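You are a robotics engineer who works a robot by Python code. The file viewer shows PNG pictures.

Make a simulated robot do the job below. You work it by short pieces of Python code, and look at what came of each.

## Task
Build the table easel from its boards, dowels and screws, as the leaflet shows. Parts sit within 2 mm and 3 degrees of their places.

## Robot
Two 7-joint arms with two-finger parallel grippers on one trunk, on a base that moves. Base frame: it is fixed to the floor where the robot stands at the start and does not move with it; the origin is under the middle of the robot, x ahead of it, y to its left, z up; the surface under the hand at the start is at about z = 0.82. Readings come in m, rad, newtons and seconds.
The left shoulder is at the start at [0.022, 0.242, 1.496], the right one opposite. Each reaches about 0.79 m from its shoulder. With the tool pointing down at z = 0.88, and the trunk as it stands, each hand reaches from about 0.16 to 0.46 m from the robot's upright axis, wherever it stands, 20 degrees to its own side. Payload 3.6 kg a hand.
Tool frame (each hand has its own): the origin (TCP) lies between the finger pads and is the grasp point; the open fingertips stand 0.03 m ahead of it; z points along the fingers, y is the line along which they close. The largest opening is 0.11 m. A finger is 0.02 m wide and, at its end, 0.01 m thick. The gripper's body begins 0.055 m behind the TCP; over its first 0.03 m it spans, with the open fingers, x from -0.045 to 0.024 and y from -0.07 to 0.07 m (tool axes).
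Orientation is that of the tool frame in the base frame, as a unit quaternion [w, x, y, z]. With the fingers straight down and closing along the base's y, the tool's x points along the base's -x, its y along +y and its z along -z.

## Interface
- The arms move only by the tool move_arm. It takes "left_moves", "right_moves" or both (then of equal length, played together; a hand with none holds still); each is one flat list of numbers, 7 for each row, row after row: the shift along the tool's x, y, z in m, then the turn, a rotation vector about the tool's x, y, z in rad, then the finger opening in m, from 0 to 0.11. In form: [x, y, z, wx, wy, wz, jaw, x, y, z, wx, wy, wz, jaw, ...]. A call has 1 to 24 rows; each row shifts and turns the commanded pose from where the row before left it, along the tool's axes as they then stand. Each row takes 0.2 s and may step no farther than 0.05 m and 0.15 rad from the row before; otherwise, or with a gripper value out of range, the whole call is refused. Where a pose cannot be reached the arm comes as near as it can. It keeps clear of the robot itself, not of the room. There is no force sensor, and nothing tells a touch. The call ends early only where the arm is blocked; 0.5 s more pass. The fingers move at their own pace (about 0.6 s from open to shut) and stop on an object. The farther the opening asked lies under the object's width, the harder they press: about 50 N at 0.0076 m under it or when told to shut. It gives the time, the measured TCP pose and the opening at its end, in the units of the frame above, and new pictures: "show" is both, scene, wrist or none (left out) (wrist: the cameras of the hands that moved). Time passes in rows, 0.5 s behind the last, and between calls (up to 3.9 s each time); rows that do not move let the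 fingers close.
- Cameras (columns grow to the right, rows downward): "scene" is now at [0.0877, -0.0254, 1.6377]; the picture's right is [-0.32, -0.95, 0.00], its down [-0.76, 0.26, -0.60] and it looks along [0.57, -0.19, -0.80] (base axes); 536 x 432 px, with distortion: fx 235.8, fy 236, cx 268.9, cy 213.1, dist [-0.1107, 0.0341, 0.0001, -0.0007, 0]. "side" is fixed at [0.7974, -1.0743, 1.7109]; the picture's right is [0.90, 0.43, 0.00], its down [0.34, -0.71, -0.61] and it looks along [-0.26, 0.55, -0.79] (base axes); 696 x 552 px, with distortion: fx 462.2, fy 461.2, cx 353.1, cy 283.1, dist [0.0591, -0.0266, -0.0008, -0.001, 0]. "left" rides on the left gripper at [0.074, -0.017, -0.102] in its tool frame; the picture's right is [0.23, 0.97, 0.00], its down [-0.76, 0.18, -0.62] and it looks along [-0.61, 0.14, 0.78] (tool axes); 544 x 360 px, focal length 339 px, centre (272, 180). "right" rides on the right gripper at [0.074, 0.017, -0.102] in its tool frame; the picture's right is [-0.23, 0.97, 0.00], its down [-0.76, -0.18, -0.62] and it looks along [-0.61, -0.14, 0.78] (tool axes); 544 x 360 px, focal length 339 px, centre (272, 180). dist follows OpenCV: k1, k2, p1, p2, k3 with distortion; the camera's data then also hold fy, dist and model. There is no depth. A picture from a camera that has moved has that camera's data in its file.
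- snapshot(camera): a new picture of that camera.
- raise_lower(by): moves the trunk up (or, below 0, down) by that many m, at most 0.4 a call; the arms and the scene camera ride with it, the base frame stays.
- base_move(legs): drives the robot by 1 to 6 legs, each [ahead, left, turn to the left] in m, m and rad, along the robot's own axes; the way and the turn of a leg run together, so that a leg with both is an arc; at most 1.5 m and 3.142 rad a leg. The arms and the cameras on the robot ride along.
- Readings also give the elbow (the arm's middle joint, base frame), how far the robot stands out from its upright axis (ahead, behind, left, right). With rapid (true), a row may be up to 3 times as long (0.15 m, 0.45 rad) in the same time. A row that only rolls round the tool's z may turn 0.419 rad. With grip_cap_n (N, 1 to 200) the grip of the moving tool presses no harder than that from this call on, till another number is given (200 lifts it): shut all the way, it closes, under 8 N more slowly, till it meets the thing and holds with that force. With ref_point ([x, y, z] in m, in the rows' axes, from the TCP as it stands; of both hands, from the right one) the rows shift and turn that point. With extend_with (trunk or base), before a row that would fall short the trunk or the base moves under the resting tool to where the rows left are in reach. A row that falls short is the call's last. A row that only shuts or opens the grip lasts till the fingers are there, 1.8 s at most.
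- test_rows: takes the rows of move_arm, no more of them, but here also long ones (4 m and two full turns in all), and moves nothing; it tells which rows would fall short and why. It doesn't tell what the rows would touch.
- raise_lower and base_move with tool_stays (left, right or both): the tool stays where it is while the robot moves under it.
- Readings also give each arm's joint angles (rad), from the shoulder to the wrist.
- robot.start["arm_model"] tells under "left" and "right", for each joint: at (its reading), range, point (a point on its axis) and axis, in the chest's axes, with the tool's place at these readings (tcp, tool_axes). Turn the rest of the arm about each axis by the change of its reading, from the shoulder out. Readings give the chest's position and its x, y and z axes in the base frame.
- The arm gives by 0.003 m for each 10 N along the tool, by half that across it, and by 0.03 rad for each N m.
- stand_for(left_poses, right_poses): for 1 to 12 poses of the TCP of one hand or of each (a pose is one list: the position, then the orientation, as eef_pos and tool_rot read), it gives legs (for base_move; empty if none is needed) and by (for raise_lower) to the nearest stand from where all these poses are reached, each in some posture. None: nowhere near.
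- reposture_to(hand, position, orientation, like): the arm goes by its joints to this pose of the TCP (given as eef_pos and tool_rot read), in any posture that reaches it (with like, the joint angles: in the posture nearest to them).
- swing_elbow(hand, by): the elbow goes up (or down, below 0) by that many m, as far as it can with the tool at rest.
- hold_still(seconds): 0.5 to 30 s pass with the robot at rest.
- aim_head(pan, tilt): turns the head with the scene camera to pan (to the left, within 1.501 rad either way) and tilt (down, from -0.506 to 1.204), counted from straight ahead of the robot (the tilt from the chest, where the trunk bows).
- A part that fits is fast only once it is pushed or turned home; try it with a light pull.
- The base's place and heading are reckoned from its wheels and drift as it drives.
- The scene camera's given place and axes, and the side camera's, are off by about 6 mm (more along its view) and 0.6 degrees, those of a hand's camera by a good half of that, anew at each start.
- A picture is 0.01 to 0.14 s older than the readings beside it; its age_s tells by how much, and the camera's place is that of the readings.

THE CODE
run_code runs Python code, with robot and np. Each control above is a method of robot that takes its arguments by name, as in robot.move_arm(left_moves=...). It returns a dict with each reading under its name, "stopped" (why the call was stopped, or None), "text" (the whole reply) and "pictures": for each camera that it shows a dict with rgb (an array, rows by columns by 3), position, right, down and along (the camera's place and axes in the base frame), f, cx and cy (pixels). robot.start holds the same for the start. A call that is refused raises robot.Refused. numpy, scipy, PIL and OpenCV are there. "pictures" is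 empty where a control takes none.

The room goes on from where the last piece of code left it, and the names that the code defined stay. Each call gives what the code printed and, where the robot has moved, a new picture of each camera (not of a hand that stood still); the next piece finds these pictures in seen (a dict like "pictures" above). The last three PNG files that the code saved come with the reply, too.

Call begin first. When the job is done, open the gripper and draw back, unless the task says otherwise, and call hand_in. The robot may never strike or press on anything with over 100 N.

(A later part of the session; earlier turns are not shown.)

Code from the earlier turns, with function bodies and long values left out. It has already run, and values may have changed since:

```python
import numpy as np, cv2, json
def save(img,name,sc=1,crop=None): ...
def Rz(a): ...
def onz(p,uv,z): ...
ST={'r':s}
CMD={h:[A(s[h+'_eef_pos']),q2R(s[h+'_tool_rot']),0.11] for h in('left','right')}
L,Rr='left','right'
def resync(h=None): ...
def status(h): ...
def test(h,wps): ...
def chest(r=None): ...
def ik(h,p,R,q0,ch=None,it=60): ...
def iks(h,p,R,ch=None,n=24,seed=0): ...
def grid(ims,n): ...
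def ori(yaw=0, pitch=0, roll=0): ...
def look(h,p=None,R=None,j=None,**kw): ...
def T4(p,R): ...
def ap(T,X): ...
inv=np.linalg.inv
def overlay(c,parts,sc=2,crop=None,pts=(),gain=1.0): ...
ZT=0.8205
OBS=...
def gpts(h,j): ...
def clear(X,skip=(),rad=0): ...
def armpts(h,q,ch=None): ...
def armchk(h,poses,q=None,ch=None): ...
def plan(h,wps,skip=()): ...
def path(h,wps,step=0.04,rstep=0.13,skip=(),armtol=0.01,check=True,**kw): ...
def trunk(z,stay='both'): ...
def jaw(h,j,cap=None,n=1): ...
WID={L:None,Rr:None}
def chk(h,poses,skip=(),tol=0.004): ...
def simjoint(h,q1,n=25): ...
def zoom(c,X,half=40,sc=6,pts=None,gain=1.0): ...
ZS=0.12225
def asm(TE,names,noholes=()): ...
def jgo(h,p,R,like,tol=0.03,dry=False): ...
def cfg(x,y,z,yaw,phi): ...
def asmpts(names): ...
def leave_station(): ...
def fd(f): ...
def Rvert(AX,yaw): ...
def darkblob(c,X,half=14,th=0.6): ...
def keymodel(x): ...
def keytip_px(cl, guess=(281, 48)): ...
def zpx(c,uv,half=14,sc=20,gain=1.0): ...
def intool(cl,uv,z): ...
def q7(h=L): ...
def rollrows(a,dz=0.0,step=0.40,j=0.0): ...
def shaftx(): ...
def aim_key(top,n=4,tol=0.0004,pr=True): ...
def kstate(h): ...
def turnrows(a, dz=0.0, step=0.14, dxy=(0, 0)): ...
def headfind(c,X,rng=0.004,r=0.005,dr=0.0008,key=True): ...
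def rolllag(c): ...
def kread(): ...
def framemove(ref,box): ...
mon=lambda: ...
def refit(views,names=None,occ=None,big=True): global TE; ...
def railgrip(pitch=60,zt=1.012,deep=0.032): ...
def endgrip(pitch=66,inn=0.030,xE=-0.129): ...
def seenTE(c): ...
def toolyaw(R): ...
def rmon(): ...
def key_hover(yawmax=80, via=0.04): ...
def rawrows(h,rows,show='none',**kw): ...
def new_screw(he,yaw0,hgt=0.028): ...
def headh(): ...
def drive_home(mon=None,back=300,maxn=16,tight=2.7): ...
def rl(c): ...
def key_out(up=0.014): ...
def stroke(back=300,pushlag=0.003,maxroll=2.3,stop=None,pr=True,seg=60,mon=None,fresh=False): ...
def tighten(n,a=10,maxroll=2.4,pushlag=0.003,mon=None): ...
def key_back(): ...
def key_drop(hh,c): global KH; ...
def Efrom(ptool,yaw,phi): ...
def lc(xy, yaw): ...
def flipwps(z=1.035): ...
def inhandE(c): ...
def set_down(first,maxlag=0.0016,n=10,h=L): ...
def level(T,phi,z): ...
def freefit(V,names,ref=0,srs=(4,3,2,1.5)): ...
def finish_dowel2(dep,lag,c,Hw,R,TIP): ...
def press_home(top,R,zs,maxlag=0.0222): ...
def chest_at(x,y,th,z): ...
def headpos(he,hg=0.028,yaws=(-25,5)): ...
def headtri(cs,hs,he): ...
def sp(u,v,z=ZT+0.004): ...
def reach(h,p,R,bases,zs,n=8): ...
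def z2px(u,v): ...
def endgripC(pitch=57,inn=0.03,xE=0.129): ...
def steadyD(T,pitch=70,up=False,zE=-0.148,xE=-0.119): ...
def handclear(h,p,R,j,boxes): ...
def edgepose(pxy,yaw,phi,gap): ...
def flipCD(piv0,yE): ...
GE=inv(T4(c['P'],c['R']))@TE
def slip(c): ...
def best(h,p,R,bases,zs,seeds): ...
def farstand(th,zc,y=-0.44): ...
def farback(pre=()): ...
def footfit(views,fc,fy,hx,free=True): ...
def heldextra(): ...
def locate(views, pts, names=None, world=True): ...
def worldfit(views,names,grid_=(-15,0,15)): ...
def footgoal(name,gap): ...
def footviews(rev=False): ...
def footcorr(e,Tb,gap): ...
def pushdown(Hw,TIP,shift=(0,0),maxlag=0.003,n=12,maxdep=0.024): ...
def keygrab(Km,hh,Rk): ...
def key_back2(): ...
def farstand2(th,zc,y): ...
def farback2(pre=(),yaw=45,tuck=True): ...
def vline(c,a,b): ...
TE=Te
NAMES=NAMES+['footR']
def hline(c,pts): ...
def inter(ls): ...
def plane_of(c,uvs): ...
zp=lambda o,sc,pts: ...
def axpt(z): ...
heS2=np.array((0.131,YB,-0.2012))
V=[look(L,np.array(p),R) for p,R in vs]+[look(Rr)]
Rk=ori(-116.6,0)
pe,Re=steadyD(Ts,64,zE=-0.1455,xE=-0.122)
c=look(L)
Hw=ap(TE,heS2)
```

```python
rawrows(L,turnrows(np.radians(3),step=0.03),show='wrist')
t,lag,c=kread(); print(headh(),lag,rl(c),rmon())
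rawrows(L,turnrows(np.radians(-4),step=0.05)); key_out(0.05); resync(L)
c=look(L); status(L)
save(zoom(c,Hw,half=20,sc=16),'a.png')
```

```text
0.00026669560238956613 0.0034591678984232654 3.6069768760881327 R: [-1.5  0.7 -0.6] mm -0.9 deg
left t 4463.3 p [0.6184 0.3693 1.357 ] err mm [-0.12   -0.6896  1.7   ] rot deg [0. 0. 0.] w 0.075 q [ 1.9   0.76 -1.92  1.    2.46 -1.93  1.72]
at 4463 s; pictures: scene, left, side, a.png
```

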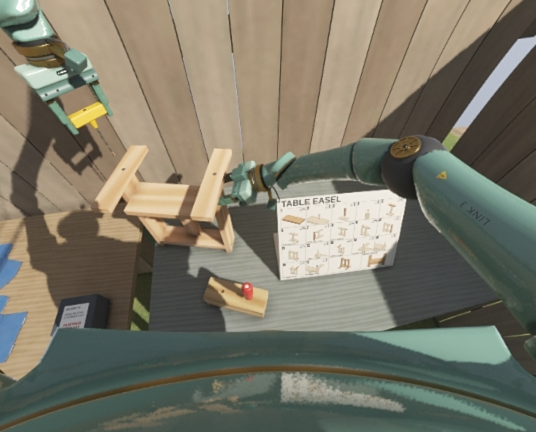

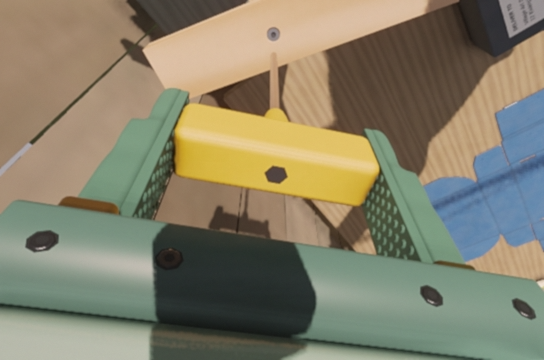

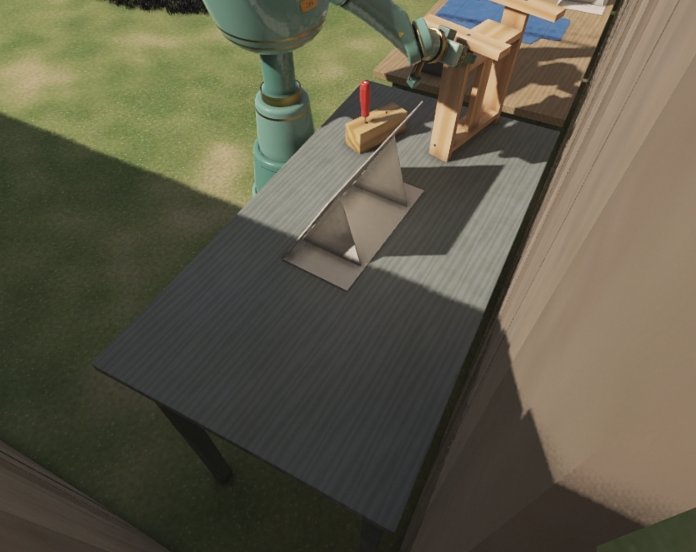

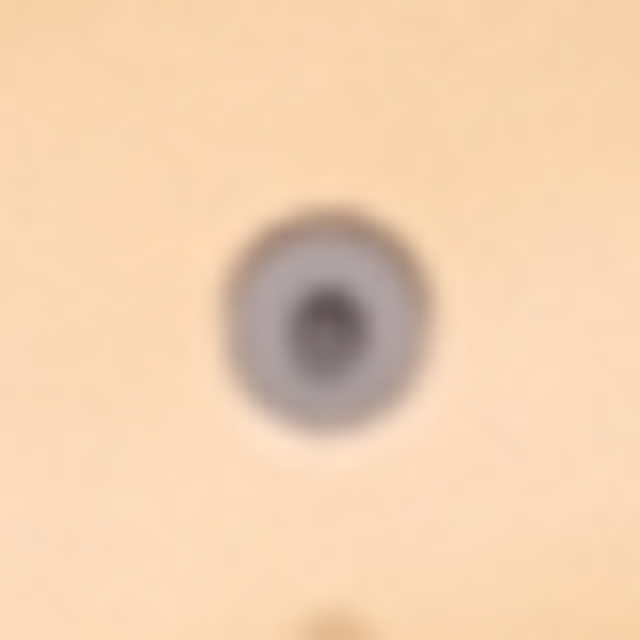

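```python
jaw(Rr,0.10); WID[Rr]=0; resync(Rr)
path(Rr,[(pe-0.035*Re[:,2],Re)],step=0.008,skip=tuple(NAMES))
path(Rr,[(pe-0.075*Re[:,2],Re),(np.array((0.40,-0.05,1.20)),ori(68,58)),(np.array((0.32,-0.12,1.13)),ori(58,50))],step=0.02)
path(L,[(np.array((0.56,0.34,1.37)),ori(0,0)),(np.array((0.44,0.24,1.37)),ori(-40,0))],quiet=True)
hh,c=key_back2()
```

```text
right t 4465.2 p [0.514  0.0722 1.1539] err mm [-0.3192 -1.7112  0.0391] rot deg [ 0.08 -0.26 -0.1 ] w 0.0996 q [ 1.45  0.09 -2.24  1.09  0.39  0.55  0.84]
right t 4469.6 p [ 0.3194 -0.1212  1.1299] err mm [-0.6238 -1.206  -0.1   ] rot deg [ 0.25 -0.15  0.25] w 0.0996 q [ 1.42  0.96 -2.2   2.1   0.41 -0.17  0.79]
hole [0.3305 0.1582 0.891 ] off [-2.3  1.6  0. ]
hole [0.3309 0.1575 0.891 ] off [ 0.5 -0.3  0. ]
at 4479 s; pictures: scene, right, left, side, a.png
```

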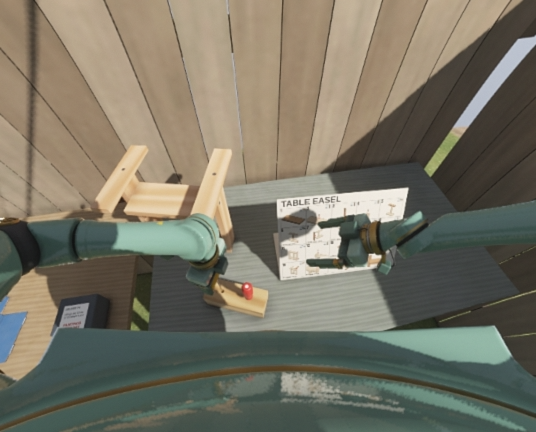

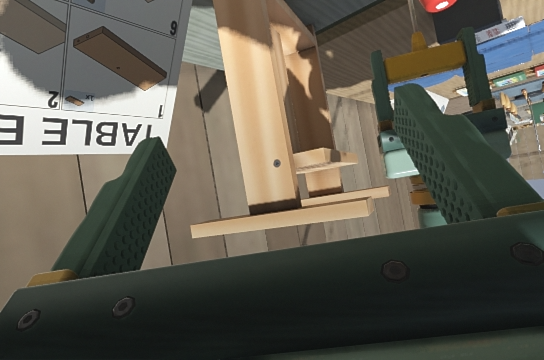

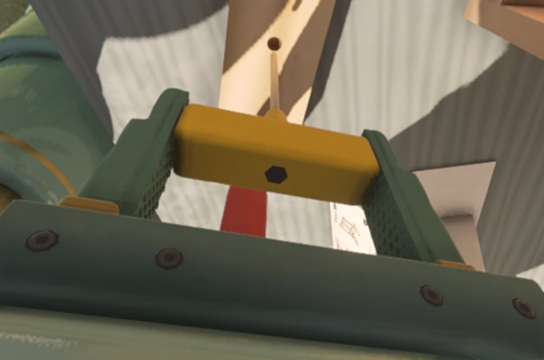

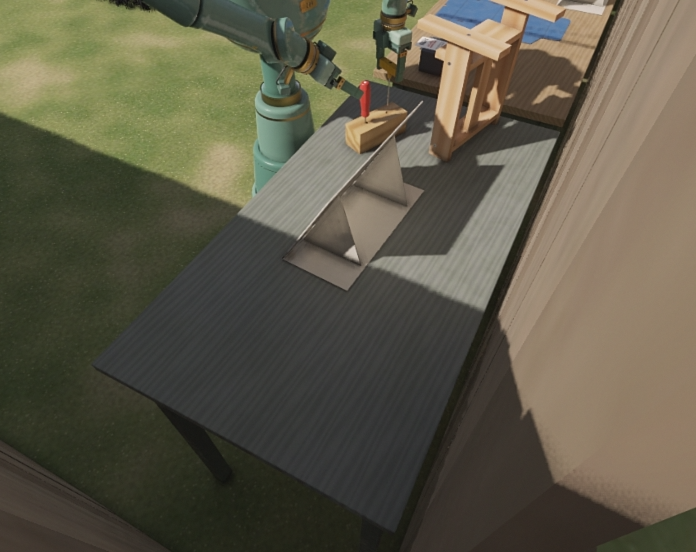

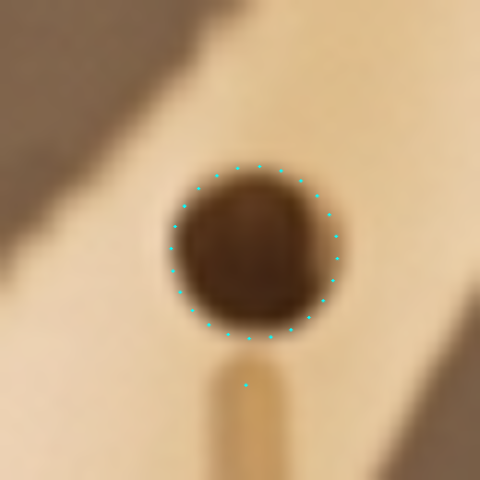

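```python
key_drop(hh,c)
path(L,[(np.array(p),Rk) for p in [(0.31,0.18,1.03),(0.295,0.185,1.14),(0.305,0.19,1.27)]])
print(OBS.keys())
```

```text
depth 3.6 lag 0.4
depth 58.0 lag 0.0
depth 59.0 lag 1.0
depth 60.8 lag 1.2
depth 63.6 lag 0.4
depth 64.2 lag 1.8
left t 4488.1 p [0.3053 0.1884 1.2687] err mm [ 0.323  -1.6178 -1.3   ] rot deg [ 0.15 -0.05  0.22] w 0.1099 q [ 1.48  0.87 -1.53  2.44  2.15 -1.96  0.38]
dict_keys(['leaflet', 'stand', 'fence', 'fenceR', 'holder', 'red', 'box', 'key'])
at 4488 s; pictures: scene, left, side
```

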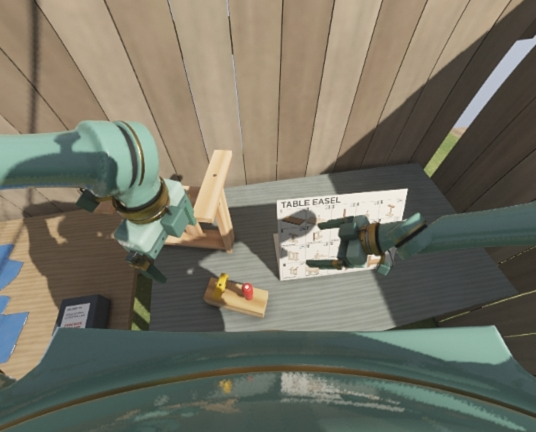

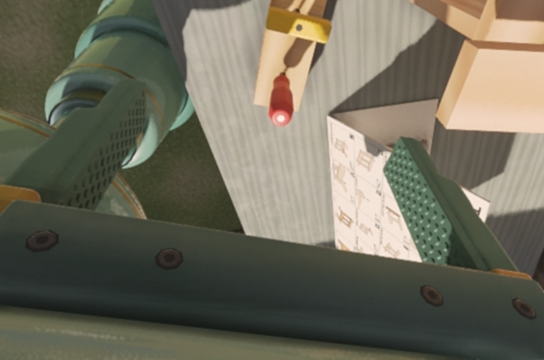

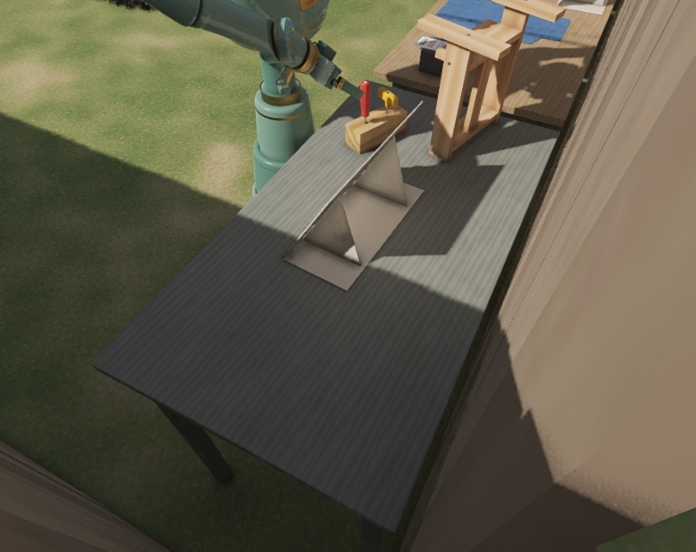

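```python
leave_station(); status(Rr)
vs=[((0.33,0.22,1.26),ori(-60,10)),((0.33,0.20,1.24),ori(-10,15)),((0.33,0.36,1.20),ori(-30,15)),((0.40,0.46,1.22),ori(-55,10))]
plan(L,[(np.array(p),R) for p,R in vs])
V=[look(L,np.array(p),R) for p,R in vs]
refit(V,NAMES,big=False)
print(TE); 
r=freefit(V,NAMES)
save(grid([c['rgb'] for c in V],2),'a.png',1)
for k,(T_,d_) in OBS.items(): print(k,np.round(T_[:3,3],3),np.round(d_,3),np.round(T_[:3,0],2))
```

```text
right t 4492.0 p [ 0.2519 -0.3504  1.0196] err mm [ 1.6607 -2.4939 -0.4   ] rot deg [ 0.25 -0.09  0.35] w 0.0996 q [ 1.31  1.13 -2.18  1.86  1.25 -0.89  1.24]
hand {} arm {} q [ 0.51  1.72 -0.82  2.04  1.98 -1.26 -0.08] False | left hand would fall short: row 3, 4 (row 3: joint 4 at its end (1 is at the shoulder); short by 0.017 m and 0.541 rad; another posture of the arm reaches the last pose; with extend_with the robot looks for a place from which the rows are in reach)
Traceback (most recent call last):
  File "code401", line 4, in <module>
    V=[look(L,np.array(p),R) for p,R in vs]
       ~~~~^^^^^^^^^^^^^^^^^
  File "code23", line 18, in look
    if p is not None or R is not None or j is not None: go(h,p,R,j,quiet=True,**kw)
                                                        ~~^^^^^^^^^^^^^^^^^^^^^^^^^
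  File "code3", line 45, in go
    def go(h,p=None,R=None,j=None,**kw): return path(h,[(p,R,j)],**kw)
                                                ~~~~^^^^^^^^^^^^^^^^^^
  File "code31", line 29, in path
    if 'every row' not in tx: raise RuntimeError(tx)
                              ^^^^^^^^^^^^^^^^^^^^^^
RuntimeError: left hand would fall short: row 1 (row 1: joint 4 at its end (1 is at the shoulder); short by 0.017 m and 0.541 rad; the last pose is in reach with the trunk moved by 0.05 m; with extend_with the robot looks for a place from which the rows are in reach)
at 4495 s; pictures: scene, right, left, side
```

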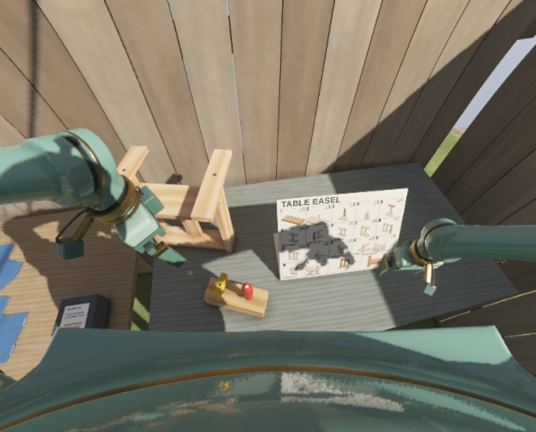

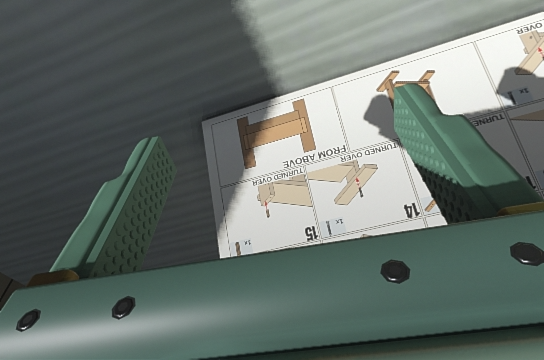

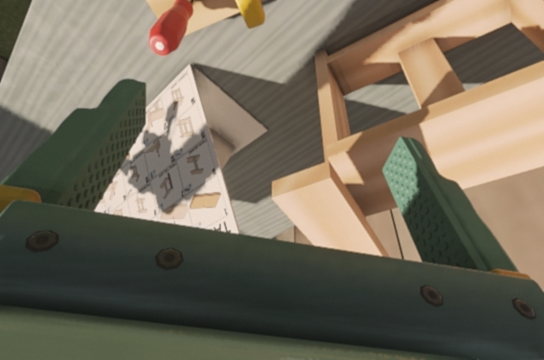

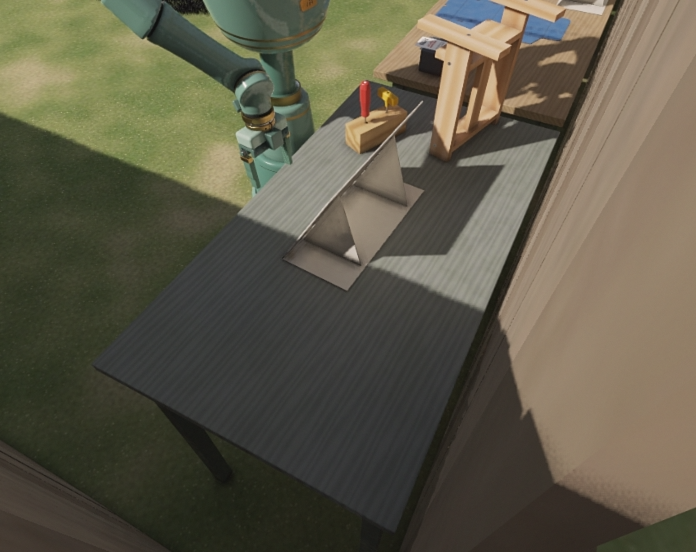

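```python
V=[look(L)]
vs=[((0.40,0.27,1.25),ori(-25,5)),((0.38,0.37,1.22),ori(-30,5)),((0.44,0.47,1.24),ori(-55,5))]
plan(L,[(np.array(p),R) for p,R in vs])
V+=[look(L,np.array(p),R) for p,R in vs]
refit(V,NAMES,big=False)
print(TE); 
r=freefit(V,NAMES)
save(grid([c['rgb'] for c in V],2),'a.png',1)
for k,(T_,d_) in OBS.items(): print(k,np.round(T_[:3,3],3),np.round(d_,3),np.round(T_[:3,0],2))
```

```text
hand {} arm {} q [ 1.41  1.54 -1.53  1.87  2.05 -1.63  0.05] True | every row is in reach
fit n 2405 med px 0.25 in 0.86 x [ 0.48  0.81 -0.21  0.43  0.55 -2.63] sd [0.31 0.32 0.25 0.74 0.72 0.92]
[[ 0.2791  0.9603 -0.001   0.5752]
 [ 0.9603 -0.2791 -0.0015  0.2443]
 [-0.0017 -0.0006 -1.      0.9796]
 [ 0.      0.      0.      1.    ]]
inliers 0.89
mast shift mm (E) [-0.  -0.7 -0.6] turn deg [-0.46 -0.17  0.01]
rail shift mm (E) [-1.  -0.8 -1.4] turn deg [ 0.11  1.65 -0.86]
upL shift mm (E) [ 0.8 -0.7 -1.4] turn deg [-0.22 -0.06 -0.35]
upR shift mm (E) [-0.3 -0.4 -1.3] turn deg [-0.12  0.02  0.42]
footL shift mm (E) [0.3 0.3 0.1] turn deg [-0.23 -0.77  0.22]
footR shift mm (E) [-0.9  0.5  0.1] turn deg [-0.15  0.23  0.59]
leaflet [ 0.403 -0.26   0.954] [0.43  0.32  0.012] [-0.09 -1.    0.  ]
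stand [ 0.475 -0.268  0.905] [0.27 0.08 0.17] [-0.09 -1.    0.  ]
fence [0.95 0.   1.2 ] [0.2 4.  2.4] [1. 0. 0.]
fenceR [ 0.   -1.28  1.2 ] [4.  0.2 2.4] [ 0.99 -0.12  0.  ]
holder [0.312 0.113 0.857] [0.192 0.072 0.072] [0.44 0.9  0.  ]
red [0.291 0.072 0.955] [0.034 0.034 0.126] [1. 0. 0.]
box [0.33 0.62 0.86] [0.16 0.18 0.1 ] [1. 0. 0.]
key [0.334 0.156 0.924] [0.022 0.08  0.068] [0.44 0.9  0.  ]
at 4500 s; pictures: scene, left, side, a.png
```

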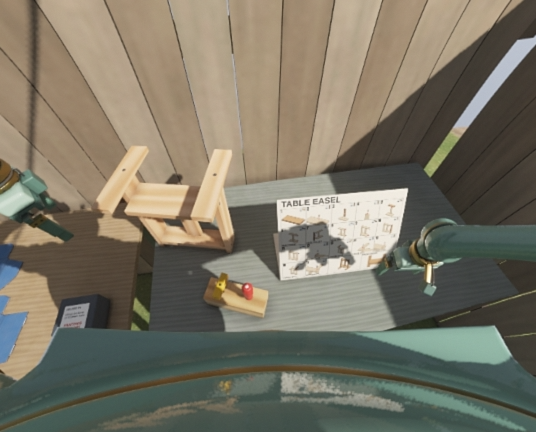

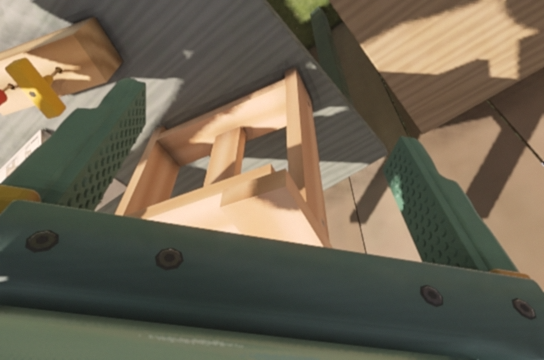

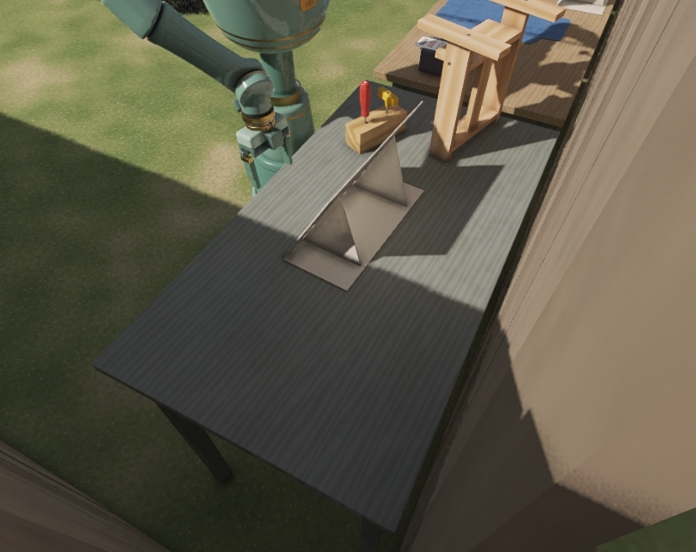

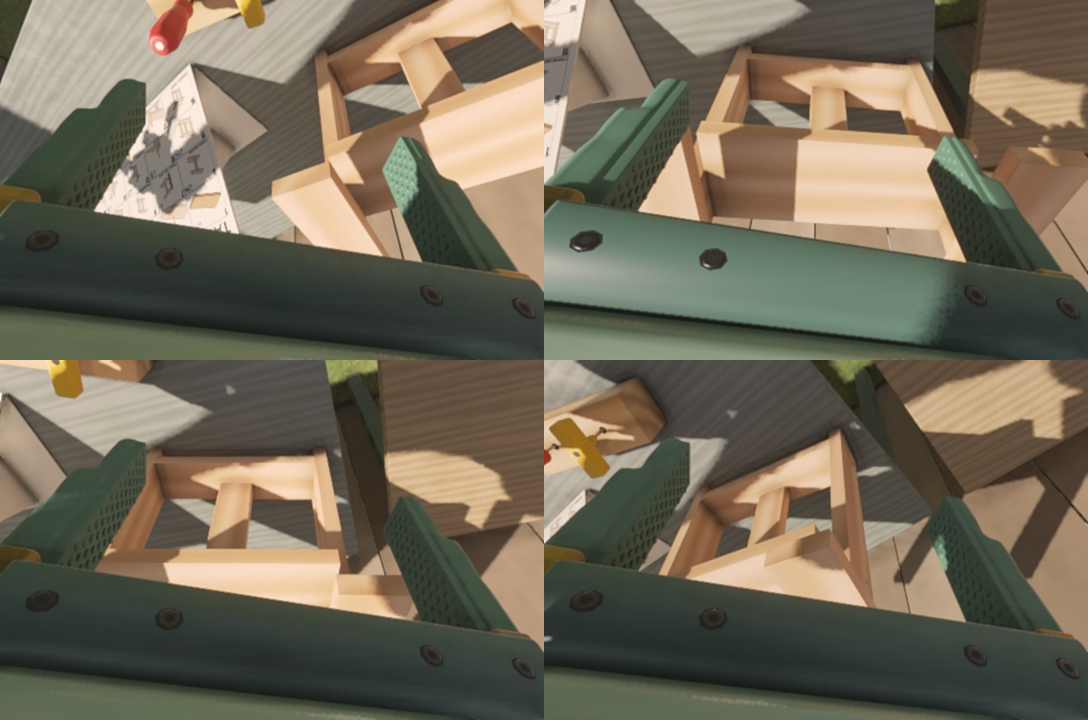

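```python
for c,pts in ((V[1],[(392,0),(388,90)]),(V[2],[(325,0),(358,190)]),(V[3],[(268,0),(385,155)])):
    print([np.round(onz(c,uv,ZT),3) for uv in pts])
for c,pts in ((V[1],[(438,0),(424,130)]),(V[2],[(380,0),(388,130)]),(V[3],[(322,0),(415,130)])):
    print('nb',[np.round(onz(c,uv,ZT),3) for uv in pts])
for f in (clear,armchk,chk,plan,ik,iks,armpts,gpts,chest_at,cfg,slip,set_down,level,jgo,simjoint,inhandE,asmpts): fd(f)
print(clear(np.array([[0.33,0.2,0.9]])))
print(ik(L,CMD[L][0],CMD[L][1],ST['r']['left_joint angles']))
print(GE)
```

```text
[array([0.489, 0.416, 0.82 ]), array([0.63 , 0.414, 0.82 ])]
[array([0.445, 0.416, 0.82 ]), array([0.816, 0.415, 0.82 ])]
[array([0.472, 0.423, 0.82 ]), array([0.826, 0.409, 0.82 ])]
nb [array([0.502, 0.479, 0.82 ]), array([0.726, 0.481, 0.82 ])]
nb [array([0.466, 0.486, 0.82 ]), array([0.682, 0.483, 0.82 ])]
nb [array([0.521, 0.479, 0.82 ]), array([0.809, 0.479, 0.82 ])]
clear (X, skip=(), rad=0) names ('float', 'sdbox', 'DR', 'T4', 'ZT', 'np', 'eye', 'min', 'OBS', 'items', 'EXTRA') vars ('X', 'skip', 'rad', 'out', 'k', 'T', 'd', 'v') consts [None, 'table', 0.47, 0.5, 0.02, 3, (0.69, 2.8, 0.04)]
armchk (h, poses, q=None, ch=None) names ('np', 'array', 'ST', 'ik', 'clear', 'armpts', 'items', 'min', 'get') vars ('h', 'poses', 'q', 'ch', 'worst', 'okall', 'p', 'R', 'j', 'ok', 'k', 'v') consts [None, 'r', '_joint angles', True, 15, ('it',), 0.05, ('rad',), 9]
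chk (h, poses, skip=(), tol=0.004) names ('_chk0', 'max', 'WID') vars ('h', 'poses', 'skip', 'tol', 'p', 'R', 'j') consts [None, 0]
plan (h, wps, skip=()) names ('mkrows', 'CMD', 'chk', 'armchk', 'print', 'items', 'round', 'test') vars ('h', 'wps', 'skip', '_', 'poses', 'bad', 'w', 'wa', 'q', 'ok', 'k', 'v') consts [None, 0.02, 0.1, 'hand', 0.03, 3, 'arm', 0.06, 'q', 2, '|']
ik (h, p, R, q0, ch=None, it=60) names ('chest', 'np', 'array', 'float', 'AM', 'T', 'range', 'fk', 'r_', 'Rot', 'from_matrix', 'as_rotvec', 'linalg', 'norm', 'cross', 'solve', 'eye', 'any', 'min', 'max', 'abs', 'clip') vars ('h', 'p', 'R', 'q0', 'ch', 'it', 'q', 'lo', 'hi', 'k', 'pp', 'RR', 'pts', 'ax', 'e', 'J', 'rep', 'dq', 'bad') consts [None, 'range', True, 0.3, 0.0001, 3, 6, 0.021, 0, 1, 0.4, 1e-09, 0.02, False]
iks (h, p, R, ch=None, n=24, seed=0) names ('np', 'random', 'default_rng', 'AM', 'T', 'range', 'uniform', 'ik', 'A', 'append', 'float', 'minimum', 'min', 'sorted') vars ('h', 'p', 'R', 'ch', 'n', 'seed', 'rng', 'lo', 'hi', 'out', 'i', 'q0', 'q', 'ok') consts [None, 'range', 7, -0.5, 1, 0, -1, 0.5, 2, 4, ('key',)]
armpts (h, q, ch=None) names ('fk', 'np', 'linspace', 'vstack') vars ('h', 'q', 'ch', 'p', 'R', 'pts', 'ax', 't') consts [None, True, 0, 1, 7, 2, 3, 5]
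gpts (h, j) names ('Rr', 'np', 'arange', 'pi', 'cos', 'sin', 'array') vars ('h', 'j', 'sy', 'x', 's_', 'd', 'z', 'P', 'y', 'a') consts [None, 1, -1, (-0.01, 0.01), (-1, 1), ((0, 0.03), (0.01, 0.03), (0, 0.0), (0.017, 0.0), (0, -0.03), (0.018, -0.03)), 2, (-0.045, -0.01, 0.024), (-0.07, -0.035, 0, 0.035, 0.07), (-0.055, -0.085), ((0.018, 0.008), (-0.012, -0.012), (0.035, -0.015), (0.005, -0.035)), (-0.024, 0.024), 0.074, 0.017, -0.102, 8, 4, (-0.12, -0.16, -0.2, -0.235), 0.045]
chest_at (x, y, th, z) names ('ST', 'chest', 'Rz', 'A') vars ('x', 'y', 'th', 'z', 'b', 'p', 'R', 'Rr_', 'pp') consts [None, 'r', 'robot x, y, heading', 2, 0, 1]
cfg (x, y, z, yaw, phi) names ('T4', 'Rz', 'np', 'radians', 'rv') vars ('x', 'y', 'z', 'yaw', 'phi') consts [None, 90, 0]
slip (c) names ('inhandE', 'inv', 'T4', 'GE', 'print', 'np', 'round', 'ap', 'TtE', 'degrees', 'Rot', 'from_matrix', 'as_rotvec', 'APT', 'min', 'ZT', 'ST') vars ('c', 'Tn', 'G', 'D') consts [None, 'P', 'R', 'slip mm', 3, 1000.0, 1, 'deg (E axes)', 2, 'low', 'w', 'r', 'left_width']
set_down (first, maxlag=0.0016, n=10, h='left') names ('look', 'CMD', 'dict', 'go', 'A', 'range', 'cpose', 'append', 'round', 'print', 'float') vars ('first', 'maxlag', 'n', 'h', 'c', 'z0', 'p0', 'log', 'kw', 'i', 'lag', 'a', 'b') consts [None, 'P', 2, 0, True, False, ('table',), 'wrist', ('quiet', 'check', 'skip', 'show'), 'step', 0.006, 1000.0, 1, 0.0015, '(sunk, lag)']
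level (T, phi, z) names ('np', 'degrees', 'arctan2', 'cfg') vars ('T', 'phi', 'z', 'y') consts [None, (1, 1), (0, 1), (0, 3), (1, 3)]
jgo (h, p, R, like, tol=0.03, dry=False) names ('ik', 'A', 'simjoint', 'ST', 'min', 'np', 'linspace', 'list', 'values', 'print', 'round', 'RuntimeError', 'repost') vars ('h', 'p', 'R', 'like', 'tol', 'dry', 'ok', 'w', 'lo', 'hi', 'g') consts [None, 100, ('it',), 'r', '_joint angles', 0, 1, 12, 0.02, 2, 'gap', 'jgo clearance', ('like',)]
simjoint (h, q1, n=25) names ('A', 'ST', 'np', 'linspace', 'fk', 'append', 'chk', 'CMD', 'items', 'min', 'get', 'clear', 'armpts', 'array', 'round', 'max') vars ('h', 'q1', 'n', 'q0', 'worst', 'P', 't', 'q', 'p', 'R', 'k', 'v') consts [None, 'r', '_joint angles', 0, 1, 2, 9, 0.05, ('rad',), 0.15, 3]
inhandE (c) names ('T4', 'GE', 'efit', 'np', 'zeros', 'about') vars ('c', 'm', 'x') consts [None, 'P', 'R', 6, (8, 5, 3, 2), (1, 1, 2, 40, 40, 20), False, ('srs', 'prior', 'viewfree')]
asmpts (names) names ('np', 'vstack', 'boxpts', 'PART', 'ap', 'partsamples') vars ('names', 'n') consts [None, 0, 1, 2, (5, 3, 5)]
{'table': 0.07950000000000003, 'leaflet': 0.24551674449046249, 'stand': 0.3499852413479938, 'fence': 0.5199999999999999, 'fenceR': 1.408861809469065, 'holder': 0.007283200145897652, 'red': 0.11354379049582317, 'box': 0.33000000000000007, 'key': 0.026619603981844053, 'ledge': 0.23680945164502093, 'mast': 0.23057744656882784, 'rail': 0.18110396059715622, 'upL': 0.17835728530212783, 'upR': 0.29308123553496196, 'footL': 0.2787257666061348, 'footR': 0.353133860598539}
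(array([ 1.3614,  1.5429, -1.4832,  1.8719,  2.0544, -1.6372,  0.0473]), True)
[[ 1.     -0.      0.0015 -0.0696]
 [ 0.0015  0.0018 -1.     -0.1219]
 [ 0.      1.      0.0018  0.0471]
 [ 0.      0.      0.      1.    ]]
at 4500 s; pictures: none, as the robot has not moved
```

```python
APT=asmpts(NAMES)
TtE2=np.array((0,-0.046,-ZS))
def GEof(sx):
    x=np.array((sx,0,0.)); z=np.array((0,1.,0)); y=np.cross(z,x)
    return inv(T4(TtE2,np.column_stack([x,y,z])))
def toolof(T,G):
    M=T@inv(G); return M[:3,3].copy(),M[:3,:3].copy()
def rollcfg(s,sgn,c0,c1,y0,y1,gap=0.015,mid=(0,0)):
    phi=180+sgn*180*s; yaw=y0+(y1-y0)*min(1,s*2.5)
    T=cfg(0,0,0,yaw,phi); P=ap(T,APT)
    xd=np.array((np.sin(np.radians(yaw)),-np.cos(np.radians(yaw)),0)); u=P@xd
    cxy=np.array(c0)+(np.array(c1)-np.array(c0))*s+np.array(mid)*np.sin(np.pi*s)
    o=np.r_[cxy,0]-xd*(u.max()+u.min())/2
    o[2]=ZT+gap-P[:,2].min()
    T[:3,3]=o; return T
yaw0=np.degrees(np.arctan2(TE[1,1],TE[0,1])); print(yaw0, np.abs(cfg(*TE[:3,3],yaw0,180)-TE).max())
b=ST['r']['robot x, y, heading']; print(b)
def simroll(sx,sgn,zc,q0,c1=(0.60,0.20),y1=-25,mid=(0.01,0.03),n=37,base=None,pr=False):
    G=GEof(sx); bb=b if base is None else base; ch=chest_at(bb[0],bb[1],bb[2],zc); q=np.array(q0); W={}; Q=[]; okk=True
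    lo,hi=np.array(robot.start['arm_model']['left']['range']).T
    for s in np.linspace(0,1,n):
        T=rollcfg(s,sgn,TE[:2,3],c1,yaw0,y1,mid=mid,gap=0.015 if 0<s<1 else 0.0)
        p,R=toolof(T,G); q,ok=ik(L,p,R,q,ch); okk&=ok; Q.append(q.copy())
        for tag,X,rad in (('E',ap(T,APT),0),('H',p+gpts(L,0.018)@R.T,0),('A',armpts(L,q,ch),0.05)):
            for k,v in clear(X,skip=tuple(NAMES),rad=rad).items():
                if tag=='E' and k=='table': continue
                if k in NAMES: continue
                W[tag+k]=min(W.get(tag+k,9),v)
    Q=np.array(Q); marg=np.minimum(Q-lo,hi-Q).min(0)
    return okk,Q,marg,{k:round(v,3) for k,v in W.items() if v<0.06}
for sx in (-1,1):
  for zc in (1.41,1.33,1.25):
    ch=chest_at(b[0],b[1],b[2],zc)
    p,R=toolof(TE,GEof(sx))
    S=iks(L,p,R,ch=ch,n=16)
    print(sx,zc,[ (round(m,2),np.round(q,2).tolist()) for m,q in S[:4]])
```

```text
-16.207899220759355 0.0017086768186814491
[ 0.0049  0.0667 -0.1922]
-1 1.41 [(0.69, [-0.13, 0.44, -0.19, 1.82, 2.0, 0.21, -0.14]), (0.69, [0.25, 0.92, -0.93, 1.82, 1.74, 0.87, 0.25]), (0.69, [-0.15, 0.31, -0.07, 1.82, -0.38, -0.1, 2.29]), (0.69, [0.54, 1.0, -1.33, 1.82, 1.74, 1.09, 0.3])]
-1 1.33 [(0.45, [-0.04, 0.72, -0.33, 2.07, 2.34, 0.56, -0.43]), (0.45, [-0.05, 0.7, -0.31, 2.07, 2.36, 0.54, -0.46]), (0.45, [0.28, 1.03, -0.84, 2.07, 2.05, 0.89, -0.02]), (0.45, [0.57, 1.12, -1.2, 2.07, 1.99, 1.05, 0.09])]
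-1 1.25 [(0.27, [0.14, 0.95, -0.43, 2.25, 2.51, 0.84, -0.51]), (0.27, [0.09, 0.87, -0.34, 2.25, 2.58, 0.8, -0.63]), (0.27, [0.64, 1.21, -1.07, 2.25, 2.28, 1.05, -0.13]), (0.27, [-0.0, 0.24, 0.09, 2.25, 0.48, -0.77, 1.79])]
1 1.41 [(0.69, [0.22, 0.91, -0.89, 1.82, -0.96, -0.85, 0.69]), (0.69, [-0.07, 0.62, -0.38, 1.82, -1.12, -0.43, 0.31]), (0.27, [-0.15, 0.23, -0.0, 1.82, -2.59, 0.11, 1.2]), (0.24, [-0.09, -0.16, 0.34, 1.82, -2.05, 0.54, 0.11])]
1 1.33 [(0.45, [0.11, 0.93, -0.6, 2.07, -0.62, -0.76, 0.26]), (0.45, [0.36, 1.07, -0.94, 2.07, -0.62, -0.94, 0.52]), (0.39, [-0.06, 0.66, -0.27, 2.07, 2.42, 0.51, 2.61]), (0.28, [-0.06, -0.12, 0.29, 2.07, -2.55, 0.67, 0.62])]
1 1.25 [(0.27, [0.16, 0.98, -0.46, 2.24, 2.49, 0.85, 2.67]), (0.27, [0.53, 1.18, -0.94, 2.25, -0.29, -1.02, 0.37]), (0.27, [0.3, 1.09, -0.65, 2.25, -0.26, -0.93, 0.17]), (0.19, [0.05, 0.79, -0.26, 2.25, 2.67, 0.76, 2.37])]
at 4500 s; pictures: none, as the robot has not moved
```

```python
for sx,seeds in ((-1,[[0.4,1.0,-1.0,2.0,1.9,1.0,0.1],[0.4,1.0,-1.0,2.0,-0.7,-1.0,-2.6],[0.4,1.0,-1.0,2.0,-0.7,-1.0,2.9]]),(1,[[0.36,1.07,-0.94,2.07,-0.62,-0.94,0.52],[0.3,1.0,-0.9,2.0,2.3,0.9,2.9],[0.3,1.0,-0.9,2.0,2.3,0.9,-2.9]])):
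  for sd_ in seeds:
    for zc in (1.36,1.28):
      for sgn in (1,-1):
        ok,Q,marg,W=simroll(sx,sgn,zc,sd_)
        if ok: print(sx,sgn,zc,'q0',np.round(Q[0],1),'q1',np.round(Q[-1],1),'marg',round(marg.min(),2),'q6min',round(np.abs(Q[:,5]).min(),2),W)
```

```text
-1 1 1.36 q0 [ 0.4  1.  -1.   2.   1.9  1.   0.1] q1 [ 0.5  0.6 -1.4  1.   1.2  1.  -2.2] marg 0.4 q6min 0.92 {'Eholder': 0.029, 'Ekey': 0.024, 'Htable': 0.009, 'Hholder': 0.003, 'Hkey': 0.026, 'Atable': 0.029, 'Aholder': 0.055, 'Akey': 0.042}
-1 1 1.28 q0 [ 0.5  1.1 -1.   2.2  2.2  1.  -0.1] q1 [ 0.6  0.8 -1.5  1.4  1.5  1.  -2.5] marg 0.24 q6min 0.96 {'Eholder': 0.029, 'Ekey': 0.024, 'Htable': 0.009, 'Hholder': 0.003, 'Hkey': 0.026, 'Atable': 0.029, 'Aholder': 0.055, 'Akey': 0.042}
-1 -1 1.36 q0 [ 0.4  1.  -1.   2.  -0.7 -1.  -2.5] q1 [ 0.4  0.5 -1.1  1.  -1.8 -0.8  1.5] marg 0.46 q6min 0.44 {'Efence': 0.052, 'Eholder': 0.051, 'Htable': 0.009, 'Hholder': 0.06, 'Atable': 0.029, 'Aholder': 0.055}
-1 -1 1.28 q0 [ 0.5  1.1 -0.9  2.2 -0.4 -1.  -2.7] q1 [ 0.   0.2 -0.1  1.4 -0.8  0.3 -0.7] marg 0.28 q6min 0.04 {'Efence': 0.052, 'Eholder': 0.051, 'Htable': 0.009, 'Hholder': 0.06, 'Atable': 0.029, 'Aholder': 0.048}
-1 1 1.36 q0 [-0.1  0.6 -0.3  2.  -0.6 -0.4  3. ] q1 [ 0.4  0.5 -1.2  1.  -1.6 -0.9  1.5] marg 0.04 q6min 0.42 {'Eholder': 0.029, 'Ekey': 0.024, 'Htable': 0.009, 'Hholder': 0.003, 'Hkey': 0.026, 'Atable': 0.029, 'Aholder': 0.055, 'Akey': 0.042}
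-1 1 1.28 q0 [ 0.   0.8 -0.4  2.2 -0.3 -0.7  3. ] q1 [ 0.6  0.8 -1.4  1.4 -1.2 -0.9  1.2] marg 0.02 q6min 0.72 {'Eholder': 0.029, 'Ekey': 0.024, 'Htable': 0.009, 'Hholder': 0.003, 'Hkey': 0.026, 'Atable': 0.029, 'Aholder': 0.055, 'Akey': 0.042}
1 1 1.36 q0 [ 0.3  1.  -1.   2.  -0.7 -0.9  0.6] q1 [ 0.7  0.6 -1.7  1.  -1.1 -1.2 -1.6] marg 0.4 q6min 0.93 {'Eholder': 0.029, 'Ekey': 0.024, 'Htable': 0.009, 'Hholder': 0.023, 'Hkey': 0.031, 'Atable': 0.029, 'Aholder': 0.054, 'Akey': 0.042}
1 1 1.28 q0 [ 0.4  1.1 -0.9  2.2 -0.4 -1.   0.4] q1 [ 0.8  0.8 -1.8  1.4 -1.  -1.1 -1.8] marg 0.24 q6min 0.98 {'Eholder': 0.029, 'Ekey': 0.024, 'Htable': 0.009, 'Hholder': 0.023, 'Hkey': 0.031, 'Atable': 0.029, 'Aholder': 0.054, 'Akey': 0.042}
1 -1 1.28 q0 [ 0.4  1.1 -0.9  2.2 -0.4 -1.   0.4] q1 [ 0.   0.2 -0.1  1.4 -0.6  0.3  2.3] marg 0.29 q6min 0.03 {'Efence': 0.052, 'Eholder': 0.051, 'Htable': 0.009, 'Hholder': 0.023, 'Hkey': 0.038, 'Atable': 0.029, 'Aholder': 0.05}
1 1 1.36 q0 [-0.   0.7 -0.4  2.   2.1  0.6  3. ] q1 [ 0.4  0.5 -1.   1.   0.9  0.8  1.1] marg 0.02 q6min 0.57 {'Eholder': 0.029, 'Ekey': 0.024, 'Htable': 0.009, 'Hholder': 0.023, 'Hkey': 0.031, 'Atable': 0.029, 'Aholder': 0.055, 'Akey': 0.042}
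1 1 1.28 q0 [ 0.3  1.1 -0.8  2.2  2.2  0.9  3. ] q1 [ 0.6  0.8 -1.4  1.4  1.4  0.9  0.7] marg 0.03 q6min 0.88 {'Eholder': 0.029, 'Ekey': 0.024, 'Htable': 0.009, 'Hholder': 0.023, 'Hkey': 0.031, 'Atable': 0.029, 'Aholder': 0.055, 'Akey': 0.042}
1 -1 1.36 q0 [ 0.5  1.1 -1.2  2.   1.9  1.1 -3. ] q1 [ 0.5  0.6 -1.4  1.   1.2  1.   1. ] marg 0.02 q6min 0.65 {'Efence': 0.052, 'Eholder': 0.051, 'Htable': 0.009, 'Hholder': 0.023, 'Hkey': 0.038, 'Atable': 0.029, 'Aholder': 0.055}
1 -1 1.28 q0 [ 1.4  1.2 -2.   2.2  2.1  1.3 -3. ] q1 [ 0.9  0.8 -1.9  1.4  1.6  1.2  0.7] marg 0.02 q6min 0.73 {'Efence': 0.052, 'Eholder': 0.051, 'Htable': 0.009, 'Hholder': 0.023, 'Hkey': 0.038, 'Atable': 0.029, 'Aholder': 0.055}
at 4500 s; pictures: none, as the robot has not moved
```

```python
GE=GEof(-1); TtE=TtE2.copy()
for zc in (1.40,1.38,1.36):
    ok,Q,marg,W=simroll(-1,-1,zc,[0.6,1.0,-1.3,2.0,-0.8,-1.1,-2.4],c1=(0.595,0.198),mid=(0.0,0.02))
    print(zc,ok,np.round(marg,2),W); print(np.round(Q[::6],2))
pg,Rg=toolof(TE,GE); print(pg,Rg)
ch=chest_at(b[0],b[1],b[2],1.38)
for back in (0.09,0.12): print(ik(L,pg-back*Rg[:,2],Rg,[0.6,1.0,-1.3,2.0,-0.8,-1.1,-2.4],ch))
```

```text
1.4 True [1.6  0.79 1.26 0.56 1.16 1.78 0.71] {'Eleaflet': 0.059, 'Eholder': 0.046, 'Ekey': 0.058, 'Htable': 0.009, 'Hholder': 0.056, 'Atable': 0.029, 'Aholder': 0.051}
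[[ 0.54  1.01 -1.31  1.86 -0.79 -1.08 -2.29]
 [ 0.53  1.19 -1.18  1.91 -0.88 -0.85 -1.72]
 [ 0.47  1.12 -1.14  1.6  -1.35 -0.73 -0.78]
 [ 0.5   0.85 -1.26  1.06 -1.71 -0.92  0.23]
 [ 0.49  0.88 -1.23  1.22 -1.61 -0.85  0.57]
 [ 0.45  0.75 -1.22  1.18 -1.57 -0.87  0.98]
 [ 0.47  0.39 -1.29  0.64 -1.68 -1.07  1.76]]
1.38 True [1.57 0.88 1.27 0.51 1.17 1.78 0.66] {'Eleaflet': 0.059, 'Eholder': 0.046, 'Ekey': 0.058, 'Htable': 0.009, 'Hholder': 0.056, 'Atable': 0.029, 'Aholder': 0.051}
[[ 0.56  1.05 -1.29  1.92 -0.74 -1.08 -2.34]
 [ 0.54  1.22 -1.16  1.96 -0.82 -0.84 -1.78]
 [ 0.46  1.16 -1.1   1.67 -1.3  -0.7  -0.84]
 [ 0.48  0.9  -1.21  1.17 -1.69 -0.86  0.16]
 [ 0.47  0.93 -1.18  1.31 -1.59 -0.79  0.5 ]
 [ 0.43  0.8  -1.17  1.28 -1.54 -0.82  0.89]
 [ 0.44  0.48 -1.24  0.85 -1.66 -0.98  1.61]]
1.36 True [1.55 0.95 1.28 0.46 1.19 1.79 0.61] {'Eleaflet': 0.059, 'Eholder': 0.046, 'Ekey': 0.058, 'Htable': 0.009, 'Hholder': 0.056, 'Atable': 0.029, 'Aholder': 0.051}
[[ 0.58  1.08 -1.28  1.98 -0.68 -1.08 -2.39]
 [ 0.56  1.26 -1.13  2.01 -0.75 -0.82 -1.83]
 [ 0.45  1.2  -1.06  1.73 -1.24 -0.67 -0.9 ]
 [ 0.46  0.96 -1.16  1.26 -1.67 -0.8   0.09]
 [ 0.45  0.97 -1.12  1.4  -1.56 -0.74  0.43]
 [ 0.41  0.84 -1.11  1.38 -1.51 -0.76  0.81]
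 [ 0.42  0.55 -1.18  1.   -1.64 -0.91  1.49]]
[0.5311 0.2573 1.1019] [[-0.2791 -0.001   0.9603]
 [-0.9603 -0.0015 -0.2791]
 [ 0.0017 -1.     -0.0006]]
(array([ 0.3622,  1.2044, -1.3146,  2.1474, -0.8103, -1.2792, -2.246 ]), True)
(array([ 0.2909,  1.249 , -1.3287,  2.2044, -0.8486, -1.3518, -2.2047]), True)
at 4500 s; pictures: none, as the robot has not moved
```

```python
path(L,[(np.array((0.37,0.55,1.17)),ori(-55,5))])
trunk(1.37)
status(L); status(Rr)
like=[0.4,1.25,-1.3,2.1,-0.85,-1.3,-2.25]
for ps in ((0.36,0.50,1.13),(0.36,0.42,1.12),(0.38,0.55,1.13)):
    for yw in (0,20):
        Rst=Rz(np.radians(yw))@Rg
        print(ps,yw,end=' ')
        try: jgo(L,np.array(ps),Rst,like,dry=True)
        except RuntimeError as ex: print('ERR',ex)
```

```text
left t 4501.7 p [0.3683 0.5496 1.1697] err mm [-1.7365 -0.3597 -0.3   ] rot deg [ 0.02 -0.11  0.17] w 0.1099 q [ 1.24  1.77 -1.65  1.88  1.92 -1.28 -0.31]
chest [0.0158 0.0697 1.3747] [ 0.9813 -0.1898 -0.0321] L [0.3686 0.5495 1.17  ] R [ 0.2529 -0.3505  1.0204]
left t 4503.8 p [0.3686 0.5495 1.17  ] err mm [0. 0. 0.] rot deg [0. 0. 0.] w 0.1099 q [ 1.36  1.88 -1.44  1.97  2.15 -1.65 -0.18]
right t 4503.8 p [ 0.2529 -0.3505  1.0204] err mm [0. 0. 0.] rot deg [0. 0. 0.] w 0.0996 q [ 1.57  1.34 -2.14  2.12  1.47 -1.19  1.23]
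(0.36, 0.5, 1.13) 0 True [ 0.15  1.78 -1.51  2.05 -1.1  -1.65 -1.33] {'box': 0.148, 'footR': 0.119} [0.36 0.5  1.13] [0.42   0.7171 1.1763] gap 0.6993803938362368
(0.36, 0.5, 1.13) 20 True [ 0.04  1.72 -1.38  2.22 -0.63 -1.88 -1.51] {'box': 0.148, 'footR': 0.119} [0.3527 0.5    1.13  ] [0.3951 0.6803 1.1709] gap 0.6549428799405054
(0.36, 0.42, 1.12) 0 True [ 0.12  1.66 -1.43  2.22 -1.04 -1.59 -1.65] {'box': 0.14, 'ledge': 0.125, 'footR': 0.075} [0.36 0.42 1.12] [0.4316 0.6653 1.1709] gap 0.6192069592578914
(0.36, 0.42, 1.12) 20 True [ 0.04  1.52 -1.31  2.34 -0.59 -1.91 -1.81] {'box': 0.131, 'ledge': 0.135, 'footR': 0.082} [0.36   0.42   1.1081] [0.4111 0.6303 1.1709] gap 0.5747651155970508
(0.38, 0.55, 1.13) 0 True [ 0.19  1.79 -1.51  1.87 -1.15 -1.61 -1.15] {'box': 0.147, 'footR': 0.134} [0.3623 0.55   1.13  ] [0.4302 0.7465 1.197 ] gap 0.7491890717372995
(0.38, 0.55, 1.13) 20 True [ 0.1   1.76 -1.41  2.08 -0.69 -1.75 -1.39] {'box': 0.147, 'footR': 0.138} [0.3545 0.55   1.13  ] [0.4056 0.7099 1.1709] gap 0.705674770363626
at 4504 s; pictures: scene, left, side
```

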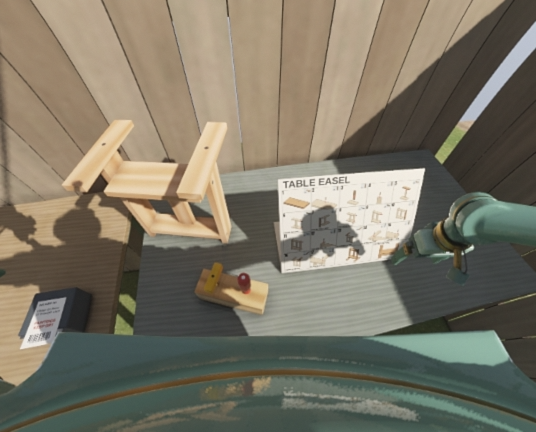

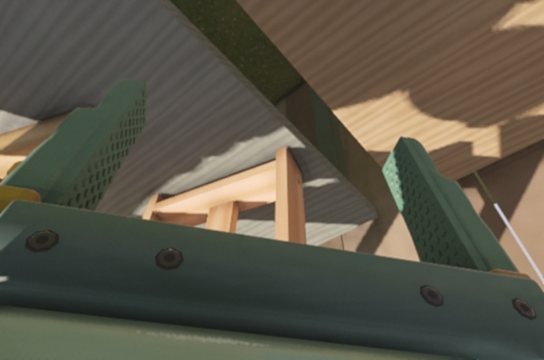

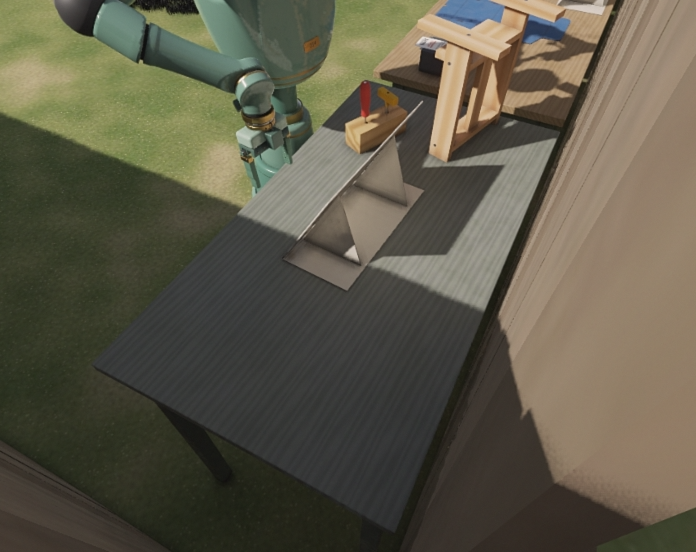

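```python
jaw(L,0.05)
jgo(L,np.array((0.36,0.50,1.13)),Rg,like)
status(L)
wa=[(np.array((0.37,0.40,1.105)),Rg),(pg-0.13*Rg[:,2],Rg),(pg-0.09*Rg[:,2],Rg)]
plan(L,wa)
C1=(0.595,0.198); Y1=-25; MID=(0.0,0.02)
def rollw(G,ss,gap=0.015): return [toolof(rollcfg(s,-1,TE0[:2,3],C1,yaw0,Y1,mid=MID,gap=gap),G) for s in ss]
TE0=TE.copy()
print(test(L,wa+[(pg,Rg)]+rollw(GE,np.linspace(0,1,13))))
```

```text
left t 4508.8 p [0.3591 0.5012 1.1286] err mm [-0.8747  1.1896 -1.4   ] rot deg [ 0.08 -0.06  0.04] w 0.0503 q [ 0.11  1.78 -1.48  2.04 -1.1  -1.66 -1.32]
left t 4508.8 p [0.3591 0.5012 1.1286] err mm [-0.8747  1.1896 -1.4   ] rot deg [ 0.08 -0.06  0.04] w 0.0503 q [ 0.11  1.78 -1.48  2.04 -1.1  -1.66 -1.32]
hand {'ledge': 0.026} arm {} q [ 0.35  1.22 -1.29  2.18 -0.81 -1.29 -2.26] True | every row is in reach
every row is in reach
at 4509 s; pictures: scene, left, side
```

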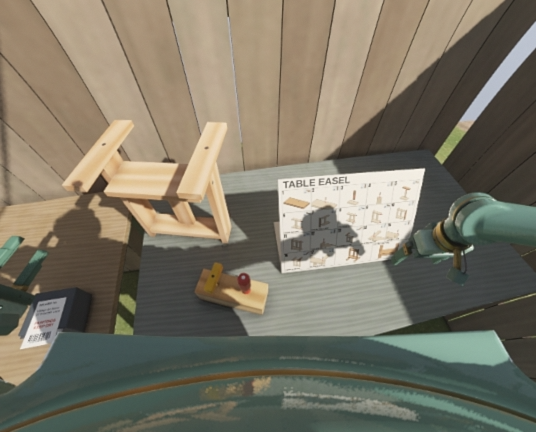

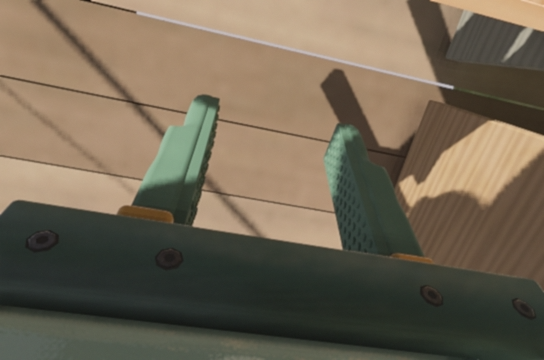

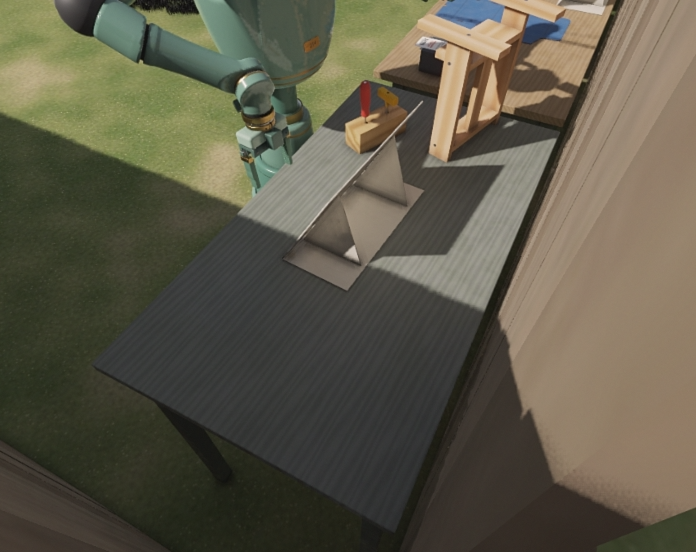

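```python
path(L,wa[:2])
c0=look(L)
path(L,wa[2:],step=0.015)
c=look(L)
Ts=seenTE(c); print((Ts[:3,3]-TE[:3,3])*1000,(c['P']-CMD[L][0])*1000)
save(grid([overlay(c0,asm(Ts,NAMES),sc=2),overlay(c,asm(Ts,NAMES),sc=2)],1),'a.png')
```

```text
left t 4511.2 p [0.4055 0.2961 1.1021] err mm [-0.8146  2.51    0.1644] rot deg [ 0.08 -0.06  0.04] w 0.0503 q [ 0.24  1.28 -1.3   2.26 -0.87 -1.39 -2.2 ]
left t 4512.9 p [0.4444 0.2831 1.1011] err mm [-0.2707  0.7075 -0.8128] rot deg [ 0.08 -0.06  0.04] w 0.0503 q [ 0.36  1.23 -1.31  2.18 -0.81 -1.3  -2.25]
fit n 237 med px 0.33 in 0.8 x [ 0.47 -1.55 -1.02  6.32] sd [0.49 0.11 0.13 3.51]
[ 0.4723 -1.5504 -1.0215] [-0.3264  0.3781 -0.2608]
at 4513 s; pictures: scene, left, side, a.png
```

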